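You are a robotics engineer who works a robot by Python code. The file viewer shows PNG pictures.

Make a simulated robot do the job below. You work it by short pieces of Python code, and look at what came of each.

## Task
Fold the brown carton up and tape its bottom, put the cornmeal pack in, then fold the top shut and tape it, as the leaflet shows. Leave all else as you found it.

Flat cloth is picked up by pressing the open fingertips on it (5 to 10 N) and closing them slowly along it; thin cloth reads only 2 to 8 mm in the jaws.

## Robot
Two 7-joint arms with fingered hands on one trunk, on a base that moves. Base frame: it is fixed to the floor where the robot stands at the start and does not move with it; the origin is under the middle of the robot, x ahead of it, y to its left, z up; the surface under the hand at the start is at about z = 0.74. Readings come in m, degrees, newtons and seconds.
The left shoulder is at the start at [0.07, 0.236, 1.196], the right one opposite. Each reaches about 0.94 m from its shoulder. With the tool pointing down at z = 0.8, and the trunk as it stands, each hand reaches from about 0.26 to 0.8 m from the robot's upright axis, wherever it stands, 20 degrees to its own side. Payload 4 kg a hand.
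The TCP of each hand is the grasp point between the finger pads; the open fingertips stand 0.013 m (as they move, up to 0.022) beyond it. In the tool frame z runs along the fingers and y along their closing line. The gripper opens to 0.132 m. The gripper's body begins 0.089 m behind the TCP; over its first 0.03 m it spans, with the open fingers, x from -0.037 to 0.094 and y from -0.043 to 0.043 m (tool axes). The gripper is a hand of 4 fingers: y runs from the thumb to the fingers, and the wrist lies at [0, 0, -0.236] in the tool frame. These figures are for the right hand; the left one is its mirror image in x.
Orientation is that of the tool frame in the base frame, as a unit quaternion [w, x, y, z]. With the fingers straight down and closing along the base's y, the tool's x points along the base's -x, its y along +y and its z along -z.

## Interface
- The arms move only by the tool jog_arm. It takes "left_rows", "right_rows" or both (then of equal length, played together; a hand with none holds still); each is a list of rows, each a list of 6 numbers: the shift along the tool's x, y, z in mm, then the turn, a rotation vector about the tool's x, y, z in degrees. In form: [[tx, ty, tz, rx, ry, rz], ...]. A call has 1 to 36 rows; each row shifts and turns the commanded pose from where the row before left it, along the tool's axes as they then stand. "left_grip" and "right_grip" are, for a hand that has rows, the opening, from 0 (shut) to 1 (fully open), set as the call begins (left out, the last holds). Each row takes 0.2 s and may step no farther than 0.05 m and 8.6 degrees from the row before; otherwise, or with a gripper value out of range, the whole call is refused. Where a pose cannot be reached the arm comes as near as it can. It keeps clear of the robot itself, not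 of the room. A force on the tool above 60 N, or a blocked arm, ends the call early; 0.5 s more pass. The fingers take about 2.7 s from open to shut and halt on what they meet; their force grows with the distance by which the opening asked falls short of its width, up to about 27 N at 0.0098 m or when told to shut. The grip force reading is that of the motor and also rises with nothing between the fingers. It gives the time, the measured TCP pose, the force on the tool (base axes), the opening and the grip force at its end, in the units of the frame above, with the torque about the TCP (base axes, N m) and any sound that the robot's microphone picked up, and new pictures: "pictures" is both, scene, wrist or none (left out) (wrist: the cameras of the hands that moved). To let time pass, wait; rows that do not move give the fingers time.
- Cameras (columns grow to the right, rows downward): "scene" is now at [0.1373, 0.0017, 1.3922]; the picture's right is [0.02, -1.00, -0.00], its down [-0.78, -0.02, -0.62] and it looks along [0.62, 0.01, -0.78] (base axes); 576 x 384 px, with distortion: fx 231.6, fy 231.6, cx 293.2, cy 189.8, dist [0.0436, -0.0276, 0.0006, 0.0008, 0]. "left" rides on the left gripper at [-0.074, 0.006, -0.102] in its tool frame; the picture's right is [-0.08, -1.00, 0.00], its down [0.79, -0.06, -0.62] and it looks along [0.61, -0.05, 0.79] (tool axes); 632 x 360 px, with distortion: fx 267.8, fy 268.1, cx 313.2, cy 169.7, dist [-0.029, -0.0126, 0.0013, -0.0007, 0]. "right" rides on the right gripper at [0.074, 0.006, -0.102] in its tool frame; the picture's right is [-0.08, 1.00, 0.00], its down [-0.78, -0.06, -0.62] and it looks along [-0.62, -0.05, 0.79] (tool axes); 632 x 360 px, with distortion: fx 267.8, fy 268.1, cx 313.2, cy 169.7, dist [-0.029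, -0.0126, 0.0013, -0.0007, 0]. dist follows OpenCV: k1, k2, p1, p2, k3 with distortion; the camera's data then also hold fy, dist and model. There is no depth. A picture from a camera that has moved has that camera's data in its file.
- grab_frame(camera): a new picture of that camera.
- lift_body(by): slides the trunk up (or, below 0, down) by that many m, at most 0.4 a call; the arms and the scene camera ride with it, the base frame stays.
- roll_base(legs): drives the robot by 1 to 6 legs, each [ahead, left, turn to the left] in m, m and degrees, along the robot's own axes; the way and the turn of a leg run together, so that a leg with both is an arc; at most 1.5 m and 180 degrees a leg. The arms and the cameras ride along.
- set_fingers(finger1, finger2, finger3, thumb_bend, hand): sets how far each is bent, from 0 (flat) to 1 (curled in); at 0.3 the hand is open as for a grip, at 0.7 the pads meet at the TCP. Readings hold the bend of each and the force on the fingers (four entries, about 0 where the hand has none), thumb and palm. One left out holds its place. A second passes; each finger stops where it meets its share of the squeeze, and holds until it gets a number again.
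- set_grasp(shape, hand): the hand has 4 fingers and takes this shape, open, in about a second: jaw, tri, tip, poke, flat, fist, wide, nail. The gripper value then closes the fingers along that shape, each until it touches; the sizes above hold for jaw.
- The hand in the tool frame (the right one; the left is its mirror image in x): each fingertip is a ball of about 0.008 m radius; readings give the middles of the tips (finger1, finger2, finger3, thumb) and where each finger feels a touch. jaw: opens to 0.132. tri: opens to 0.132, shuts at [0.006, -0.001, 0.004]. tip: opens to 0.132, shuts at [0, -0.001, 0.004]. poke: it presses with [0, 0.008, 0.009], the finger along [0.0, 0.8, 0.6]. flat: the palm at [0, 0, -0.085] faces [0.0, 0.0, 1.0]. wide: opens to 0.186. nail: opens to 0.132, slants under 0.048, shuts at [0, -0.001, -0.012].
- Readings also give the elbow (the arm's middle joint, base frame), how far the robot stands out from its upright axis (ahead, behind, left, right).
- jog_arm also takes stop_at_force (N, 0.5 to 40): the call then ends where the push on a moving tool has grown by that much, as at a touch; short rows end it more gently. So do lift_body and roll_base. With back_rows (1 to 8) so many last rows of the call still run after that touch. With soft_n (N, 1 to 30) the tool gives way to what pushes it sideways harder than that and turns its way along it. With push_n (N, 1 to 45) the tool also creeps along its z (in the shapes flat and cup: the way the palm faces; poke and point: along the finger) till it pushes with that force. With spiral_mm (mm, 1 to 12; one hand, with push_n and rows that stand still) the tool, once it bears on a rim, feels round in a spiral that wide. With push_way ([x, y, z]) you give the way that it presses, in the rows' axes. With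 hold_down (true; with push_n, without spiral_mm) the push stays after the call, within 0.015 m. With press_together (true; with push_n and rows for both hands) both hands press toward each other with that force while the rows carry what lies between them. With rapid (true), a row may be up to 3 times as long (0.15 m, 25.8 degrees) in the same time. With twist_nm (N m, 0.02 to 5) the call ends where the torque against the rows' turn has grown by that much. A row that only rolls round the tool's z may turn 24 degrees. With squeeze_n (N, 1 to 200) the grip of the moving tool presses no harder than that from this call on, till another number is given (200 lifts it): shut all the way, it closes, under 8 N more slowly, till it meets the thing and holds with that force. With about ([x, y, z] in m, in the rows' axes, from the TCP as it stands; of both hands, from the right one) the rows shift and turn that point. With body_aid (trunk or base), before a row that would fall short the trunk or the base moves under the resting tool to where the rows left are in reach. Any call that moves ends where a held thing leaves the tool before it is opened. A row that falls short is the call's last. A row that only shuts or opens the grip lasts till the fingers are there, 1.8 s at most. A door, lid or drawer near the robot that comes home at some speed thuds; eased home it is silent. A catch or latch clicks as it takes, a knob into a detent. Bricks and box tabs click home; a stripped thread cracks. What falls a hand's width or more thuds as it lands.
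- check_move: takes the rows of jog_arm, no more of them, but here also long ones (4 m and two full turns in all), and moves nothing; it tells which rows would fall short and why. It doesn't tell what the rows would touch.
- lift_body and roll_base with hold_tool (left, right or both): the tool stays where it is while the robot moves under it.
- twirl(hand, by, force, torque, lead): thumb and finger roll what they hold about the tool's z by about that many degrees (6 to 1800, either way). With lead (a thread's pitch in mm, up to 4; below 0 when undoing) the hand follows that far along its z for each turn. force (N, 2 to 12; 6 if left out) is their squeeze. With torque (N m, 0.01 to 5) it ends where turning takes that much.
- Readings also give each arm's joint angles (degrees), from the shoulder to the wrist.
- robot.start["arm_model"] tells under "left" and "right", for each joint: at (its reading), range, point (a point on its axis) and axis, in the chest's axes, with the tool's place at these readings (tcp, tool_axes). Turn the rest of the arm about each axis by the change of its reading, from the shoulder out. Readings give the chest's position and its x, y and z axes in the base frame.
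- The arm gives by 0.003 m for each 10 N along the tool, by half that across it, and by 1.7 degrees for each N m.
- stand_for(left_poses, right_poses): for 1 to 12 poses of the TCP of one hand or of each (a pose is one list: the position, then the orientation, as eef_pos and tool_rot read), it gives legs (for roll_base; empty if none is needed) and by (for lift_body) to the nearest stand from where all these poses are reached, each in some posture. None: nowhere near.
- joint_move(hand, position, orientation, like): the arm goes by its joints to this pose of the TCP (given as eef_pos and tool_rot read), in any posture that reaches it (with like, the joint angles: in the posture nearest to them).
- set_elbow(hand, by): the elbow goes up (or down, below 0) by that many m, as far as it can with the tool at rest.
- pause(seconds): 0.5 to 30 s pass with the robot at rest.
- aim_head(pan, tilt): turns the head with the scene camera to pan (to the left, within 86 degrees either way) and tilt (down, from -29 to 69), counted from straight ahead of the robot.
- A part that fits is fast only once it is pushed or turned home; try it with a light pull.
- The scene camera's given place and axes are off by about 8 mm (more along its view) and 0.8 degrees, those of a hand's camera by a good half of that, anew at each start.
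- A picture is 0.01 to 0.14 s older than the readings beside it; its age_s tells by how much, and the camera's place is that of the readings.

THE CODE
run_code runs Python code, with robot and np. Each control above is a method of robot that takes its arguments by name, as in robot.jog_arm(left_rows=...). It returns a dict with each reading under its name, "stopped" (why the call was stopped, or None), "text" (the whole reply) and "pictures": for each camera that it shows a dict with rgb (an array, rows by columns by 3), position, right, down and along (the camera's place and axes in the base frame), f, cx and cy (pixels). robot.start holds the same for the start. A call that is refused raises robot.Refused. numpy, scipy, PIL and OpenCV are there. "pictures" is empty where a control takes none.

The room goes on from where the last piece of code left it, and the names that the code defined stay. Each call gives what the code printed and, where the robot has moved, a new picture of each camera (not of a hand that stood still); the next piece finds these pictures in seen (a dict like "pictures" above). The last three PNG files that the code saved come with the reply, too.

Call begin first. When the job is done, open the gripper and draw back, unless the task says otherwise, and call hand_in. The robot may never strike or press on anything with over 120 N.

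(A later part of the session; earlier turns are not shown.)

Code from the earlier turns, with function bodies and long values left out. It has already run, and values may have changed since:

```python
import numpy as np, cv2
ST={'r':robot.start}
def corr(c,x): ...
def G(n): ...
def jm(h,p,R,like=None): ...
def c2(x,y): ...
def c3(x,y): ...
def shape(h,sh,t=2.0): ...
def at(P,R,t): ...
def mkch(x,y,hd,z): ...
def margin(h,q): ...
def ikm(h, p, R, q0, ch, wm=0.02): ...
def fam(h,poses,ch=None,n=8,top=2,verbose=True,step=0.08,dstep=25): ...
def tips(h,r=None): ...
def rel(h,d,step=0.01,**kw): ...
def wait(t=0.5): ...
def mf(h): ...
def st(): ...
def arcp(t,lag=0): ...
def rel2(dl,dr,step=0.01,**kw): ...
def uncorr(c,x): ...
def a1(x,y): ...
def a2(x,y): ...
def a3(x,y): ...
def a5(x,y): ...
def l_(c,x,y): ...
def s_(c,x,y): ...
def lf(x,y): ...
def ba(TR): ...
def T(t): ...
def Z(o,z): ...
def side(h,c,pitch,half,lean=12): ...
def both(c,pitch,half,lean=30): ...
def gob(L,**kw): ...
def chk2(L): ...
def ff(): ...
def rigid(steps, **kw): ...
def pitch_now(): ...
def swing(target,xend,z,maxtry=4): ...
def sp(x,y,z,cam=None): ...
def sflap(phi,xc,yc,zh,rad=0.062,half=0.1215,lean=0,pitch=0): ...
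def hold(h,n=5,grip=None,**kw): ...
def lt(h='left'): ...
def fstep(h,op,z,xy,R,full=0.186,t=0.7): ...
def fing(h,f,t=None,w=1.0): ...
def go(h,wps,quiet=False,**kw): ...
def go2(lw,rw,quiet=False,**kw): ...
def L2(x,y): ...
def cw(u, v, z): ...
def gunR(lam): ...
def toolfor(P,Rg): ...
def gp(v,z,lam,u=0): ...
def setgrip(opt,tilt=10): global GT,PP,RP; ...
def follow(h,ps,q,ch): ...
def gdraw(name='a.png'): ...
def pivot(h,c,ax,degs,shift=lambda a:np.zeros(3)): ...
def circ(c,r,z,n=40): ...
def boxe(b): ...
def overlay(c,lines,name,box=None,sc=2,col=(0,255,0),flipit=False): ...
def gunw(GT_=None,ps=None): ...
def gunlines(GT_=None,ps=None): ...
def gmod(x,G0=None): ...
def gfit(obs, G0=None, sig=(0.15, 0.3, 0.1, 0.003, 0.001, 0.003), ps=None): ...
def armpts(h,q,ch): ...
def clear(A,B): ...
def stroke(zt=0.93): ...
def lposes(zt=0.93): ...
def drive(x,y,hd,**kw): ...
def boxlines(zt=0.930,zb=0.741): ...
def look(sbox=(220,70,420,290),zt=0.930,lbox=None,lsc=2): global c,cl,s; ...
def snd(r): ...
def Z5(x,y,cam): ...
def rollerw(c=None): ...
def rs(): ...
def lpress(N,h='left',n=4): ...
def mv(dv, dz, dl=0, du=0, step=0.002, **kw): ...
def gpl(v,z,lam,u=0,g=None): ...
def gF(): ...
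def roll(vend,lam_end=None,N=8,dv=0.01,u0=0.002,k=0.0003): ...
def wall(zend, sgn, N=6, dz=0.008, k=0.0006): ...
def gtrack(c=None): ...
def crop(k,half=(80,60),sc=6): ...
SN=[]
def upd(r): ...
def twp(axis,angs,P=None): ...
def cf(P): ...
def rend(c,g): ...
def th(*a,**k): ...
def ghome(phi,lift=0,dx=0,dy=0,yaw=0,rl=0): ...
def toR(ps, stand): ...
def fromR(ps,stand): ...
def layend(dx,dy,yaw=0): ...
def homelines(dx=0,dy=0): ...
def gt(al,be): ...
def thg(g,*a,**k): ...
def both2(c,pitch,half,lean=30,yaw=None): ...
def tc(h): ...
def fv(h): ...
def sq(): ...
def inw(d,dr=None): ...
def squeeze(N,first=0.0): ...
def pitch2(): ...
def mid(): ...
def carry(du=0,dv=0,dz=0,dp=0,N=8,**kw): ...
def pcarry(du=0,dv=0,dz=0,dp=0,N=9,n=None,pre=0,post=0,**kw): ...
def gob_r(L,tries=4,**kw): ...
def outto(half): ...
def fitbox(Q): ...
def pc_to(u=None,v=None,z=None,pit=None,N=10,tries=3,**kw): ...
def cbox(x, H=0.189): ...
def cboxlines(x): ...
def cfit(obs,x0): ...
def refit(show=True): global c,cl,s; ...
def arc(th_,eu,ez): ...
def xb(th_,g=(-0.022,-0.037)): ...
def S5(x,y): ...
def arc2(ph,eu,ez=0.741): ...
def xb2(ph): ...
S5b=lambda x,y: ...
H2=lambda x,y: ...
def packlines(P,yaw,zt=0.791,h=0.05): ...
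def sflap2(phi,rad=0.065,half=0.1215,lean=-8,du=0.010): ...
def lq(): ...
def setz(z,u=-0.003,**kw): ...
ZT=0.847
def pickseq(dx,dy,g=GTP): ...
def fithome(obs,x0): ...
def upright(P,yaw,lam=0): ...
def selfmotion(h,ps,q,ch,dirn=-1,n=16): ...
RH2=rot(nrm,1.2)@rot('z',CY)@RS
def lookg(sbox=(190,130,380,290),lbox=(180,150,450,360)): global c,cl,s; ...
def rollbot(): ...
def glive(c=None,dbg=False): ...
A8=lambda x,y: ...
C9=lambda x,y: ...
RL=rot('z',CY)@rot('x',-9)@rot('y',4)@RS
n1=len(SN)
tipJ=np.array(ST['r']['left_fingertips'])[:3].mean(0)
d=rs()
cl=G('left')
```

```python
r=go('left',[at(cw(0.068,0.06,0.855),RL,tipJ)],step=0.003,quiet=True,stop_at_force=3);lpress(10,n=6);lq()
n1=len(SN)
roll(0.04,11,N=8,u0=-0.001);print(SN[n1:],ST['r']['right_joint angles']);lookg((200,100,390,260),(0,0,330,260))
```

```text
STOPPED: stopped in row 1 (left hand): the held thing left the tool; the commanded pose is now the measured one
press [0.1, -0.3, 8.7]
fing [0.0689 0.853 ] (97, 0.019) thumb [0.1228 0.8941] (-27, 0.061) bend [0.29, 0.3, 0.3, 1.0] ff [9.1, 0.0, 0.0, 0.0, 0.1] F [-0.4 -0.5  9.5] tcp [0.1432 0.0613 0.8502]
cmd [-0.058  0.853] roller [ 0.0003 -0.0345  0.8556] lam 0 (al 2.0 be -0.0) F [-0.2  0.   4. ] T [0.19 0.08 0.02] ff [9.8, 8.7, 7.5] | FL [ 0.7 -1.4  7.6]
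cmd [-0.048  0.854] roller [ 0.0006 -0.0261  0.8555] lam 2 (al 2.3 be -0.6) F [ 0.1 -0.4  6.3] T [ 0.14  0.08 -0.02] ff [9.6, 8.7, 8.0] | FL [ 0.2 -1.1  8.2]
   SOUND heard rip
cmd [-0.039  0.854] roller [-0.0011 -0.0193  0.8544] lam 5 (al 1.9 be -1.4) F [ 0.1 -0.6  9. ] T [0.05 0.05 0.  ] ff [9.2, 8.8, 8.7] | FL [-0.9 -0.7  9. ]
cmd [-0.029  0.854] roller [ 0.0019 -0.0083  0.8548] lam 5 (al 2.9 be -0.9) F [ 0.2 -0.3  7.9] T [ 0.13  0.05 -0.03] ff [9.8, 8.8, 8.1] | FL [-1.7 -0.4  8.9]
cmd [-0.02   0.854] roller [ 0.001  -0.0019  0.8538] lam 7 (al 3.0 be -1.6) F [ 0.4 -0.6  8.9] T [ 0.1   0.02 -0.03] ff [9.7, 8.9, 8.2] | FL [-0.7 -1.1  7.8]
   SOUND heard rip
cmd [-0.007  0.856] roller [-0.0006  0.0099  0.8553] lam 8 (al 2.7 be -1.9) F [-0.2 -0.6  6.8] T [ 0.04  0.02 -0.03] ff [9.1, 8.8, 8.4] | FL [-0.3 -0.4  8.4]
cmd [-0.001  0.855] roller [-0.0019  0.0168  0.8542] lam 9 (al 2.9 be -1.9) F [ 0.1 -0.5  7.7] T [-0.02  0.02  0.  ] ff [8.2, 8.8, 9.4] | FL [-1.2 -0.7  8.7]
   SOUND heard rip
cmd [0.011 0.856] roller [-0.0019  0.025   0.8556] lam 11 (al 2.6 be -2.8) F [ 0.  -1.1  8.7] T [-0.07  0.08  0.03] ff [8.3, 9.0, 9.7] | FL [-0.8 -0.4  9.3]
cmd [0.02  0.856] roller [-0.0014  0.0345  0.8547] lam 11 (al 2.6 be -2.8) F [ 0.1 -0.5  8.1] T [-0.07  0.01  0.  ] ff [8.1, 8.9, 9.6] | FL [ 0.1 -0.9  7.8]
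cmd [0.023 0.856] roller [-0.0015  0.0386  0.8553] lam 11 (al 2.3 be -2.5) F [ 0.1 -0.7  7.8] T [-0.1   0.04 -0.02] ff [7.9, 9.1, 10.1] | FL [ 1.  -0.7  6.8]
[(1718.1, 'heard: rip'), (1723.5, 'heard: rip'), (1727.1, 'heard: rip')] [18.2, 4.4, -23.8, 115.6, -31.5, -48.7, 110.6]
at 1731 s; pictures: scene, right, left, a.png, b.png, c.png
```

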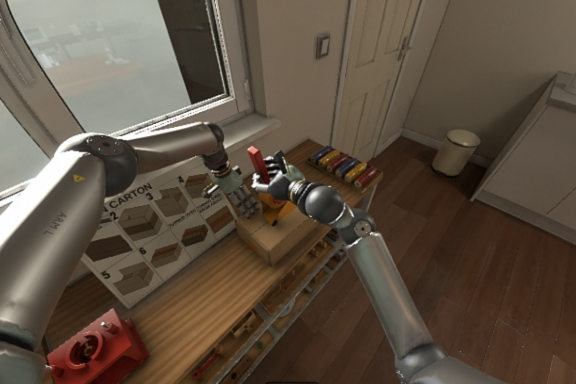

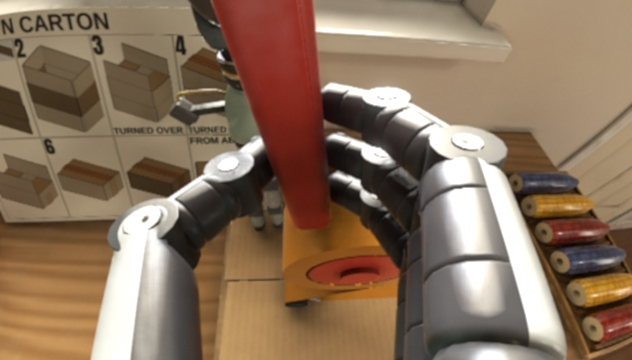

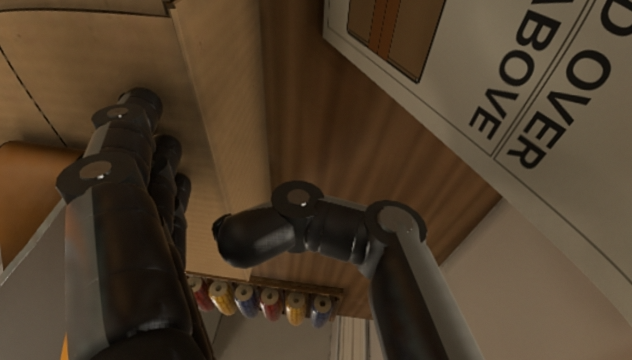

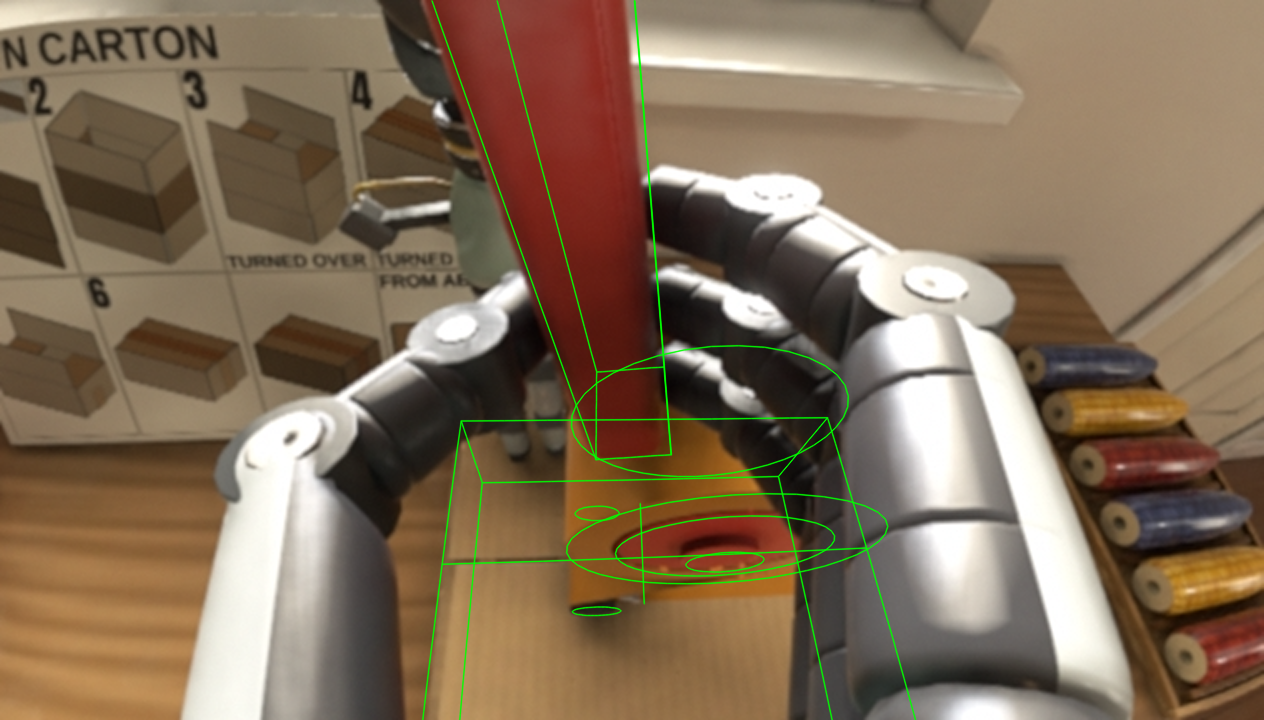

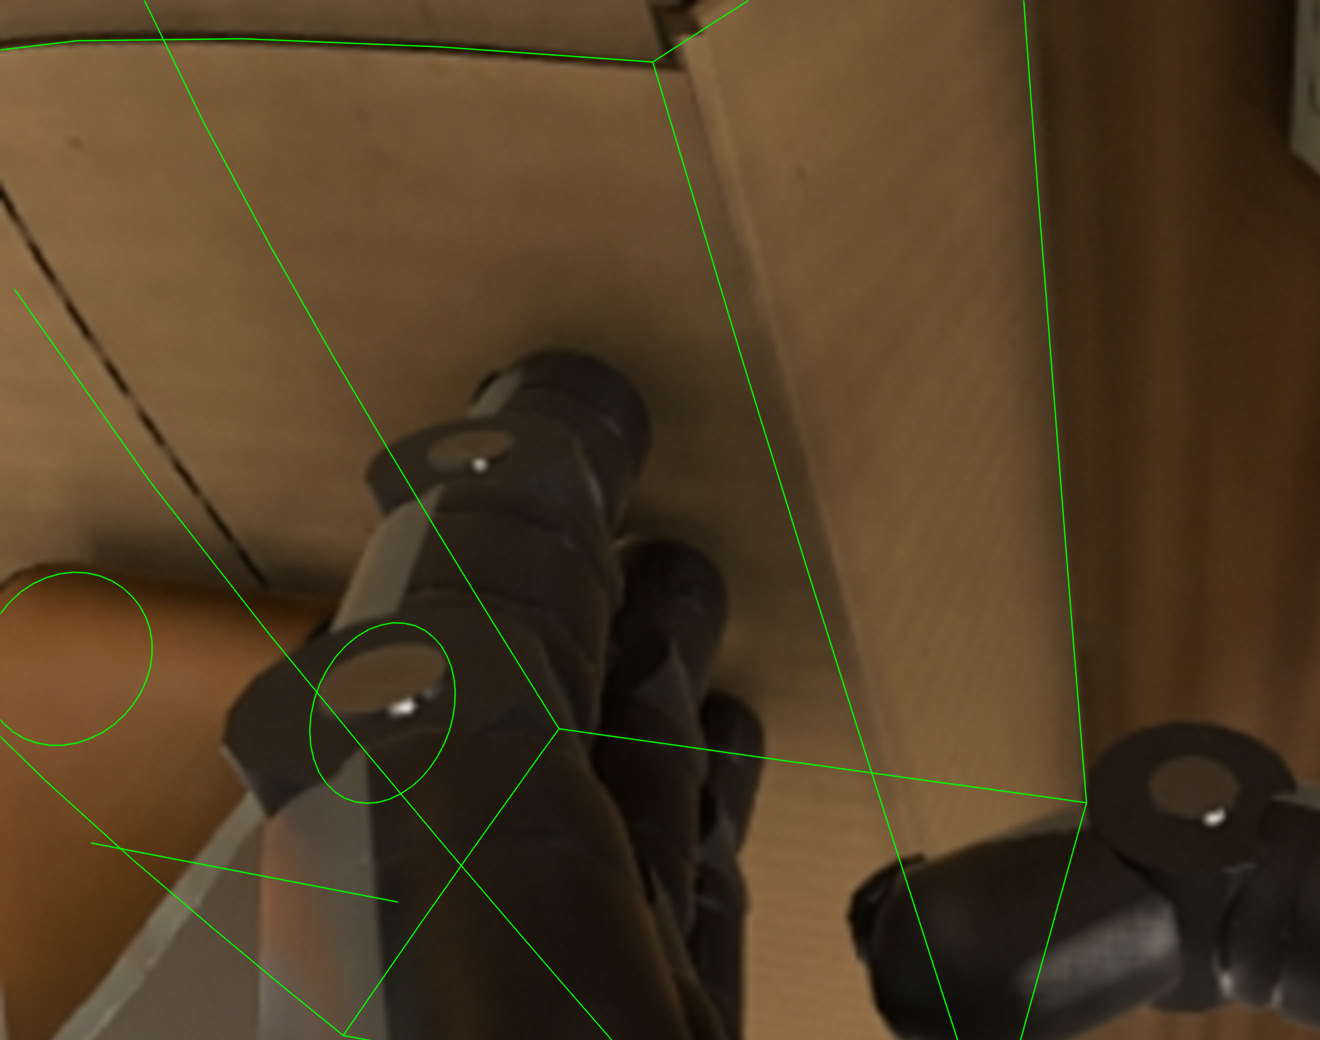

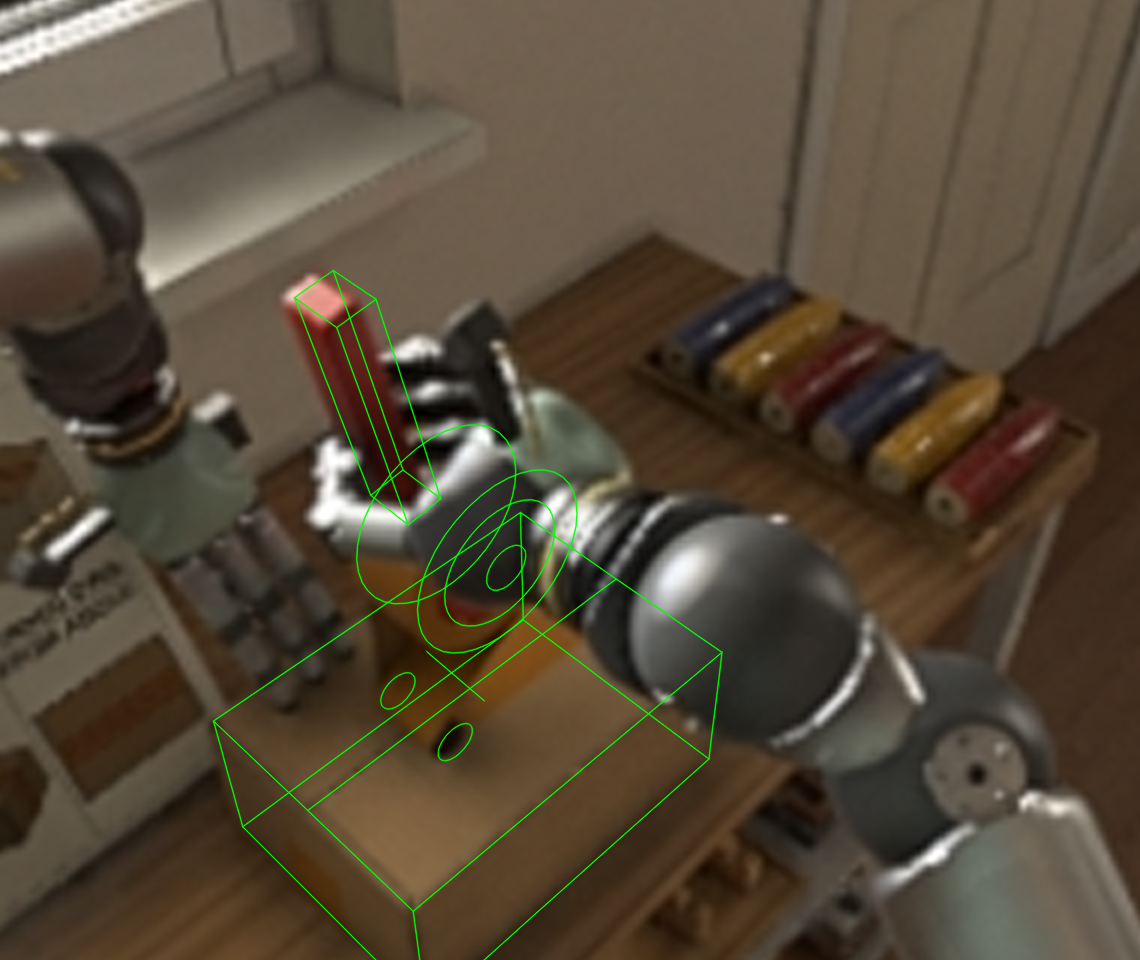

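```python
n1=len(SN)
roll(0.116,20,N=8,u0=-0.001);print(SN[n1:],ST['r']['right_joint angles']);lookg((190,120,380,280),(0,0,330,260))
```

```text
cmd [0.023 0.856] roller [-0.0016  0.0386  0.8553] lam 11 (al 2.3 be -2.5) F [-0.2 -0.9  7.7] T [-0.09  0.02  0.02] ff [7.9, 9.1, 10.1] | FL [0.4 0.3 8.9]
   SOUND heard rip
cmd [0.039 0.856] roller [-0.0014  0.0543  0.8552] lam 11 (al 2.1 be -2.6) F [ 0.1 -0.6  7. ] T [-0.01  0.02  0.  ] ff [7.7, 9.0, 9.4] | FL [ 1.2 -0.3  6.7]
STOPPED: stopped in row 4 (left hand): the held thing left the tool; the commanded pose is now the measured one
cmd [0.043 0.857] roller [-0.0024  0.0572  0.8554] lam 12 (al 2.2 be -2.6) F [-0.5 -0.3  5.3] T [-0.04 -0.02  0.01] ff [8.1, 8.8, 8.9] | FL [ 0.4 -0.1  1.4]
   SOUND heard rip
cmd [0.051 0.858] roller [-0.0016  0.0659  0.856 ] lam 14 (al 2.5 be -2.4) F [-0.1 -0.8  6.5] T [-0.03 -0.01  0.02] ff [7.6, 8.9, 9.6] | FL [-0.9  0.1  2.4]
cmd [0.06  0.856] roller [-0.      0.0738  0.8541] lam 15 (al 2.3 be -2.8) F [ 0.  -0.5  4.8] T [ 0.    0.   -0.02] ff [7.9, 8.8, 9.0] | FL [ 0.2 -0.6  2.7]
   SOUND heard rip
cmd [0.072 0.857] roller [-0.002   0.0829  0.8555] lam 17 (al 2.1 be -3.5) F [ 0.4 -0.8  7.7] T [-0.2   0.05  0.  ] ff [6.9, 9.0, 10.7] | FL [-0.2  0.5  1.9]
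cmd [0.079 0.857] roller [-0.0012  0.0881  0.8551] lam 19 (al 2.3 be -4.2) F [-0.1 -0.8  7.2] T [-0.22  0.03  0.02] ff [6.9, 9.0, 10.8] | FL [-1.4  0.3  3.8]
cmd [0.088 0.857] roller [-0.0006  0.0943  0.8554] lam 20 (al 2.5 be -5.0) F [ 0.2 -0.6  7.6] T [-0.3   0.02  0.04] ff [6.3, 9.0, 11.4] | FL [ 1.1 -0.3  2.9]
   SOUND heard rip
cmd [0.099 0.857] roller [-0.0014  0.105   0.8563] lam 20 (al 2.4 be -5.1) F [-0.3 -0.7  6.7] T [-0.23  0.03  0.03] ff [6.8, 9.0, 10.8] | FL [-1.8  0.3  3.6]
cmd [0.113 0.854] roller [-0.0019  0.1363  0.8506] lam 14 (al 1.8 be -0.1) F [ 0.2  0.  -0.1] T [0.14 0.02 0.02] ff [8.8, 8.3, 8.3] | FL [-0.4  0.2  2.9]
[(1732.7, 'heard: rip'), (1736.1, 'heard: rip'), (1739.7, 'heard: rip'), (1745.1, 'heard: rip')] [14.2, 3.3, -48.4, 121.2, 9.3, -54.1, 80.9]
at 1748 s; pictures: scene, right, a.png, b.png, c.png
```

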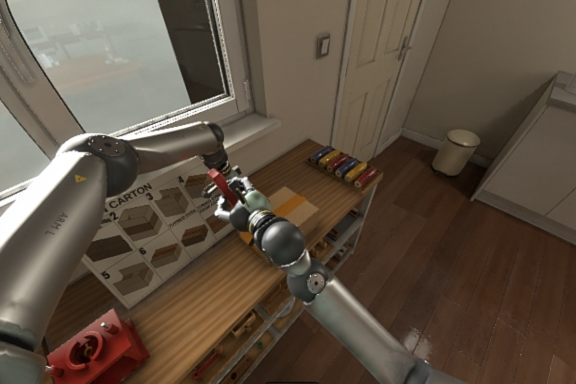

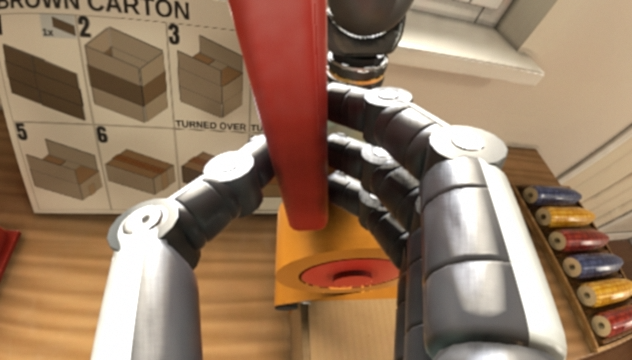

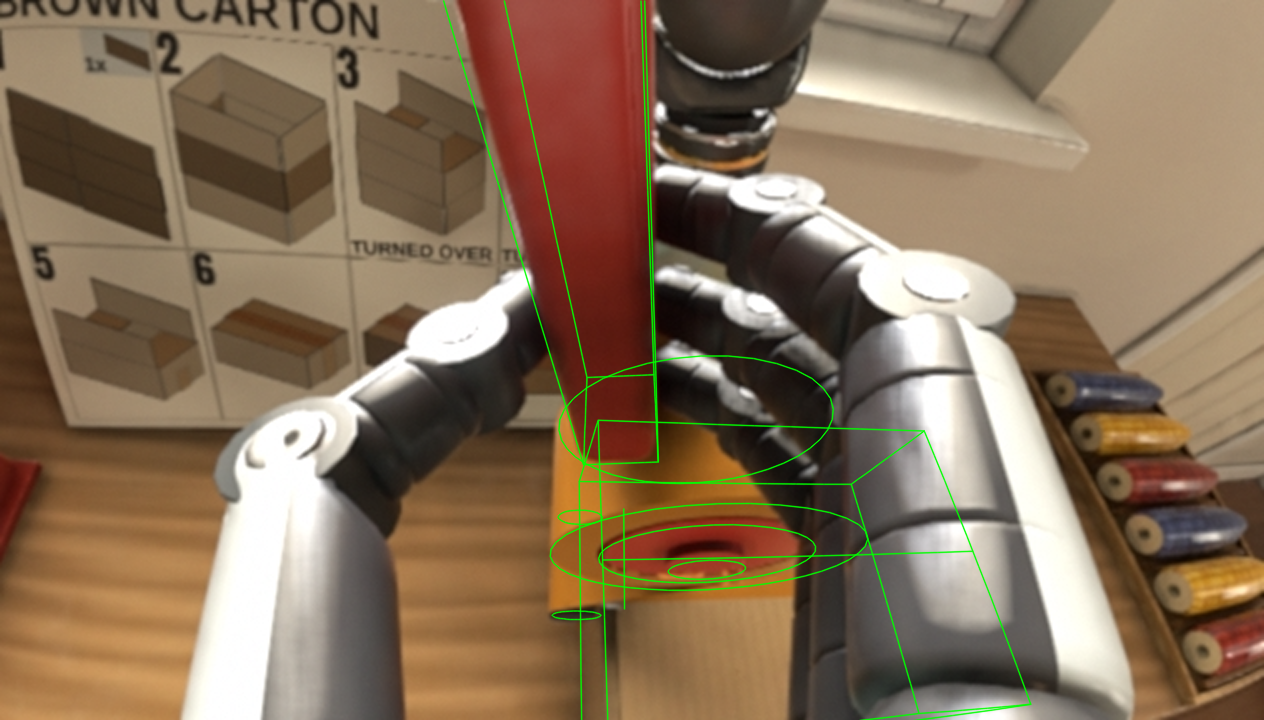

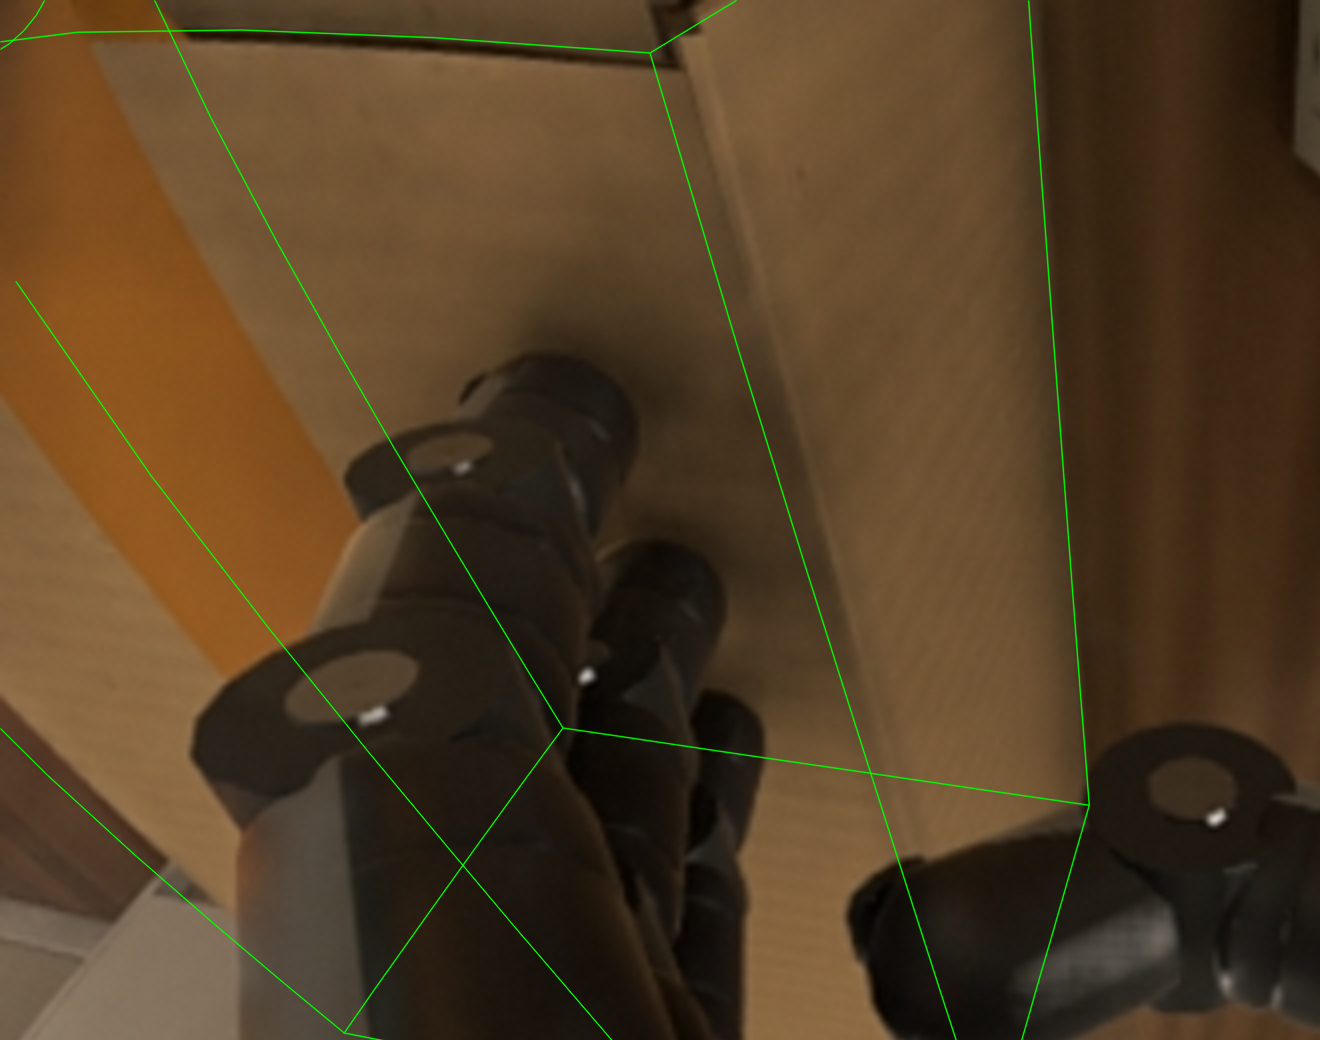

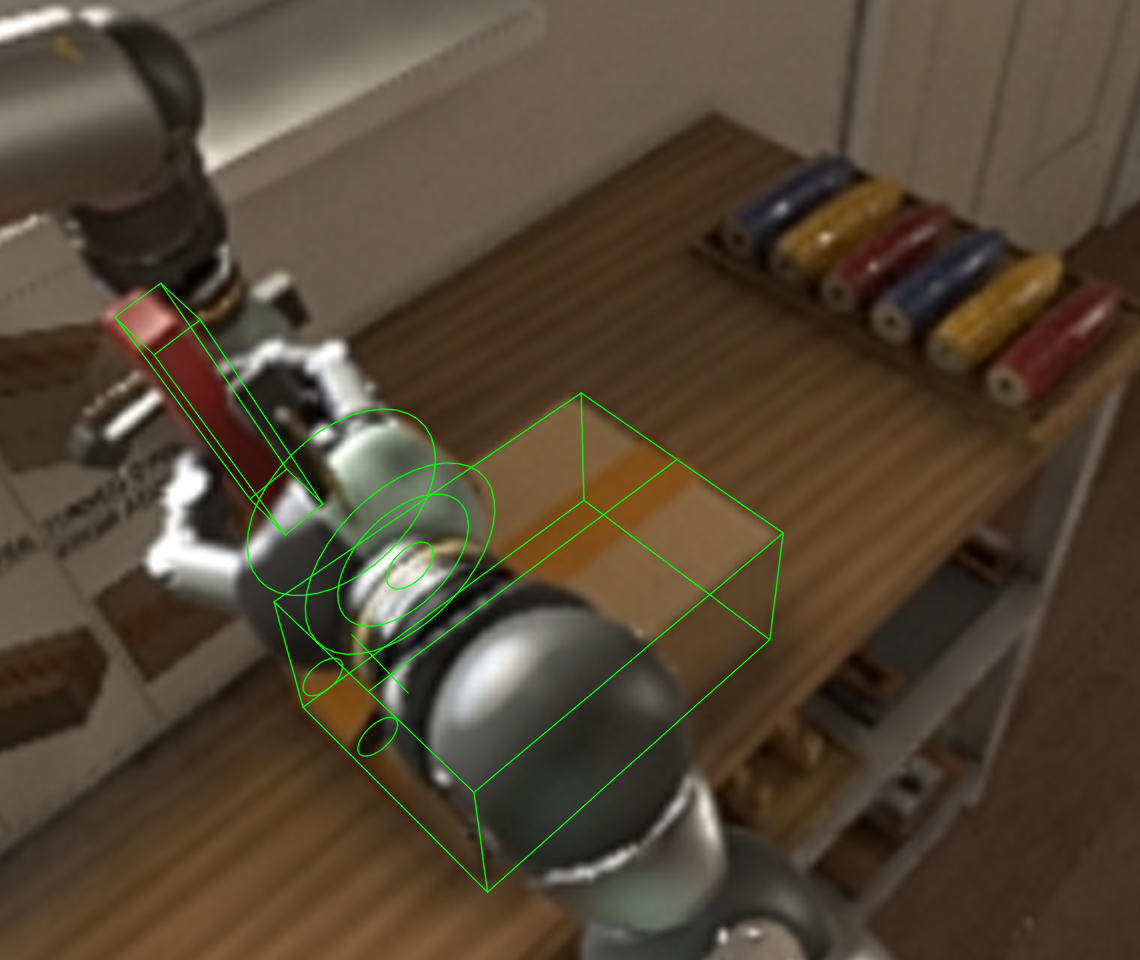

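```python
n1=len(SN);d=rs()
mv(0.141-d[1],0.856-d[2]);d=rs()
lpress(14,n=6);lq()
for k in range(3):
    mv(0.141-d[1],0.856-d[2],dl=17,step=0.003);d=rs();print(ST['r']['right_joint angles'],ST['r']['right_elbow'])
print(SN[n1:]);lookg((170,140,360,320),(0,0,330,260))
```

```text
cmd [0.114 0.854] roller [-0.0039  0.1361  0.8512] lam 14 (al 1.6 be -0.4) F [-0.1  0.3 -0.1] T [0.17 0.01 0.02] ff [8.8, 8.4, 8.3] | FL [-0.   0.1  0.9]
cmd [0.116 0.858] roller [-0.0009  0.1391  0.8544] lam 14 (al 2.4 be -0.1) F [ 0.1 -0.2 -0.2] T [ 0.17  0.01 -0.02] ff [9.0, 7.3, 7.5] | FL [ 0.2 -0.2  3.7]
STOPPED: stopped in row 1 (left hand): the held thing left the tool; the commanded pose is now the measured one
press [0.4, 0.3, 12.2]
fing [0.0683 0.8533] (96, 0.02) thumb [0.1241 0.8923] (-29, 0.061) bend [0.29, 0.3, 0.3, 1.0] ff [12.7, 0.0, 0.0, 0.0, 0.0] F [-0.3  0.1 12.2] tcp [0.1427 0.0624 0.8476]
cmd [0.122 0.868] roller [-0.001   0.1456  0.8576] lam 31 (al 2.8 be 0.6) F [-0.1 -0.2  0.2] T [0.25 0.02 0.02] ff [9.9, 7.1, 7.3] | FL [-0.7 -0.2 12.7]
[18.1, 0.0, -70.6, 117.9, 46.7, -48.5, 45.4] [0.1745, 0.0411, 0.9359]
cmd [0.121 0.872] roller [-0.002   0.146   0.8505] lam 46 (al 1.9 be 2.6) F [ 0.2 -0.3  0.1] T [ 0.29 -0.01  0.01] ff [10.7, 7.1, 7.2] | FL [-0.9 -0.2 13. ]
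[17.0, -3.6, -81.8, 109.1, 58.6, -35.9, 27.9] [0.1819, 0.0659, 0.934]
cmd [0.123 0.884] roller [-0.0012  0.1427  0.8528] lam 62 (al 1.6 be 3.4) F [-0.4 -0.2  0.2] T [0.36 0.03 0.04] ff [11.4, 7.2, 6.3] | FL [-0.6 -0.1 12.8]
[24.6, -6.3, -98.1, 96.6, 71.6, -30.3, 23.3] [0.2153, 0.0456, 0.9543]
[]
at 1770 s; pictures: scene, right, a.png, b.png, c.png
```

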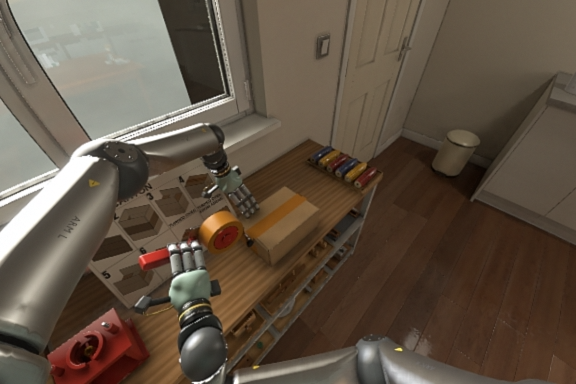

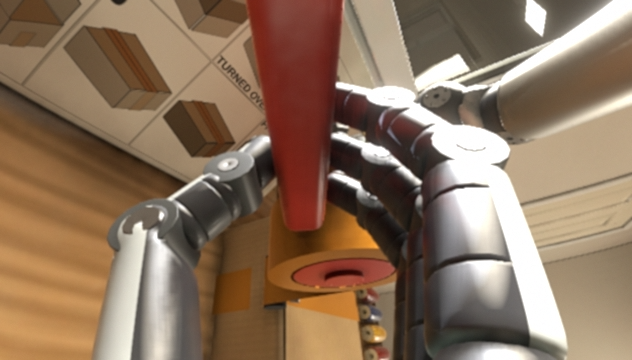

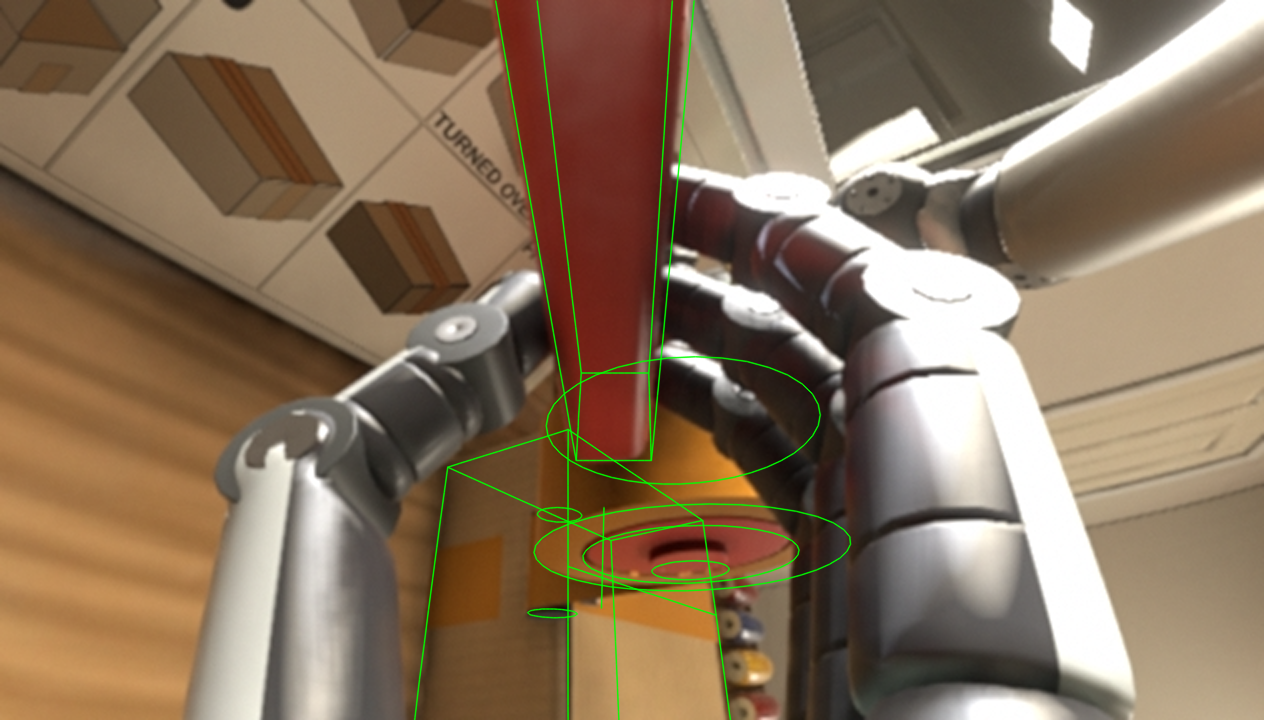

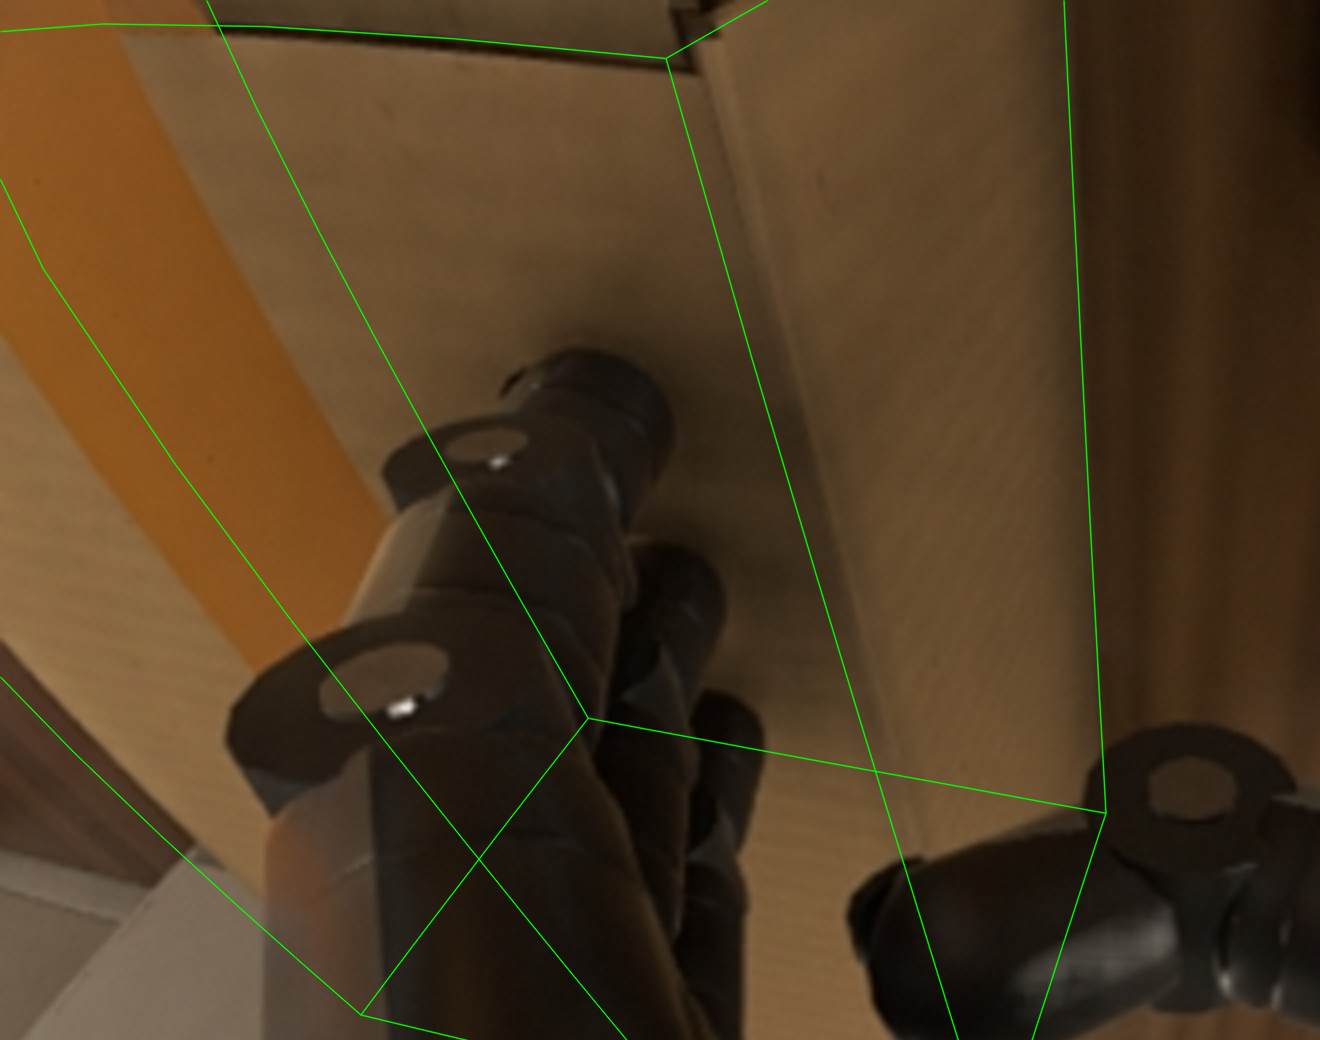

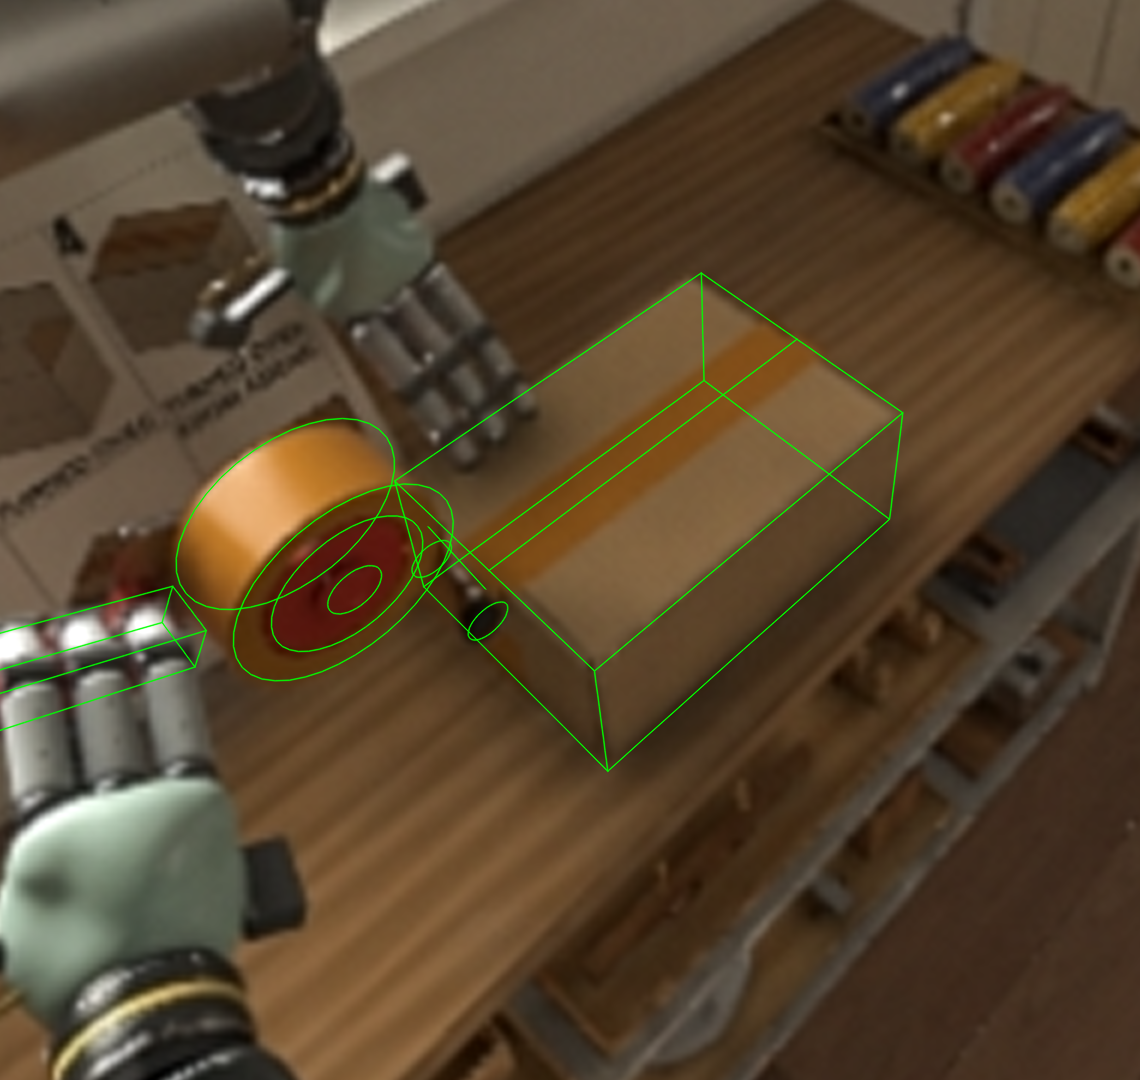

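```python
n1=len(SN)
mv(0.138-d[1],0.839-d[2],dl=9,step=0.003);d=rs()
for i in range(10):
    f=gF()[1]
    if f>4.6: break
    mv(-0.003 if f<2 else -0.0015,float(np.clip(0.837-d[2],-0.003,0.003)));d=rs()
print(SN[n1:],ST['r']['right_joint angles']);lookg((170,140,360,320),(0,0,330,260))
```

```text
cmd [0.123 0.874] roller [-0.0021  0.1385  0.8388] lam 71 (al 2.2 be 3.8) F [-0.  -0.2 -0.2] T [0.39 0.01 0.  ] ff [11.7, 7.2, 6.0] | FL [-0.8 -0.4 12.7]
cmd [0.12  0.872] roller [-0.0021  0.1359  0.8362] lam 70 (al 1.8 be 4.0) F [-0.2  0.1 -0.4] T [0.38 0.02 0.  ] ff [11.7, 7.2, 6.0] | FL [-1.  -0.6 12.5]
cmd [0.118 0.872] roller [-0.0006  0.1341  0.8347] lam 70 (al 2.0 be 4.5) F [-0.1 -0.1  0.1] T [ 0.38  0.02 -0.02] ff [11.9, 7.3, 5.9] | FL [-0.8 -0.4 12.9]
cmd [0.114 0.874] roller [-0.002   0.1337  0.8323] lam 68 (al 1.6 be 6.0) F [0.  1.2 0.3] T [ 0.52  0.02 -0.03] ff [12.8, 7.4, 5.5] | FL [-1.  -0.7 12.5]
cmd [0.112 0.875] roller [0.002  0.1333 0.8319] lam 67 (al 2.2 be 6.7) F [-0.4  2.2  0.1] T [0.61 0.01 0.02] ff [13.5, 7.3, 4.8] | FL [-1.  -0.8 12.9]
cmd [0.11  0.877] roller [0.0036 0.1314 0.8325] lam 67 (al 2.6 be 7.1) F [-0.2  2.9  0.1] T [ 0.68  0.07 -0.02] ff [14.3, 7.5, 4.5] | FL [-1.1 -0.1 12.5]
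cmd [0.109 0.881] roller [0.0038 0.1326 0.8335] lam 66 (al 2.8 be 8.0) F [-0.1  3.3 -0.1] T [ 0.73  0.02 -0.03] ff [14.5, 7.8, 4.1] | FL [-0.6 -0.6 12.8]
cmd [0.107 0.883] roller [0.0047 0.1309 0.8351] lam 66 (al 3.0 be 8.2) F [ 0.   2.7 -0.3] T [ 0.75  0.   -0.04] ff [15.3, 7.6, 4.1] | FL [-0.5 -0.4 12.9]
cmd [0.105 0.886] roller [0.0049 0.1323 0.8344] lam 64 (al 2.7 be 9.6) F [-0.1  3.2 -0.4] T [ 0.8   0.05 -0.02] ff [16.0, 8.0, 3.5] | FL [-0.9 -0.4 12.6]
cmd [0.105 0.887] roller [0.0079 0.1272 0.842 ] lam 66 (al 4.6 be 8.3) F [-0.2  3.2 -0.4] T [ 0.88  0.04 -0.03] ff [16.8, 8.1, 3.2] | FL [-1.  -0.3 12.5]
   SOUND heard rip
cmd [0.105 0.887] roller [0.0023 0.135  0.8307] lam 63 (al 2.2 be 10.9) F [-0.1  5.   0.3] T [ 0.88  0.02 -0.01] ff [17.0, 8.2, 2.9] | FL [-1.3 -0.7 12.4]
[(1785.2, 'heard: rip')] [23.3, -5.0, -98.7, 91.8, 69.9, -24.8, 20.5]
at 1786 s; pictures: scene, right, a.png, b.png, c.png
```

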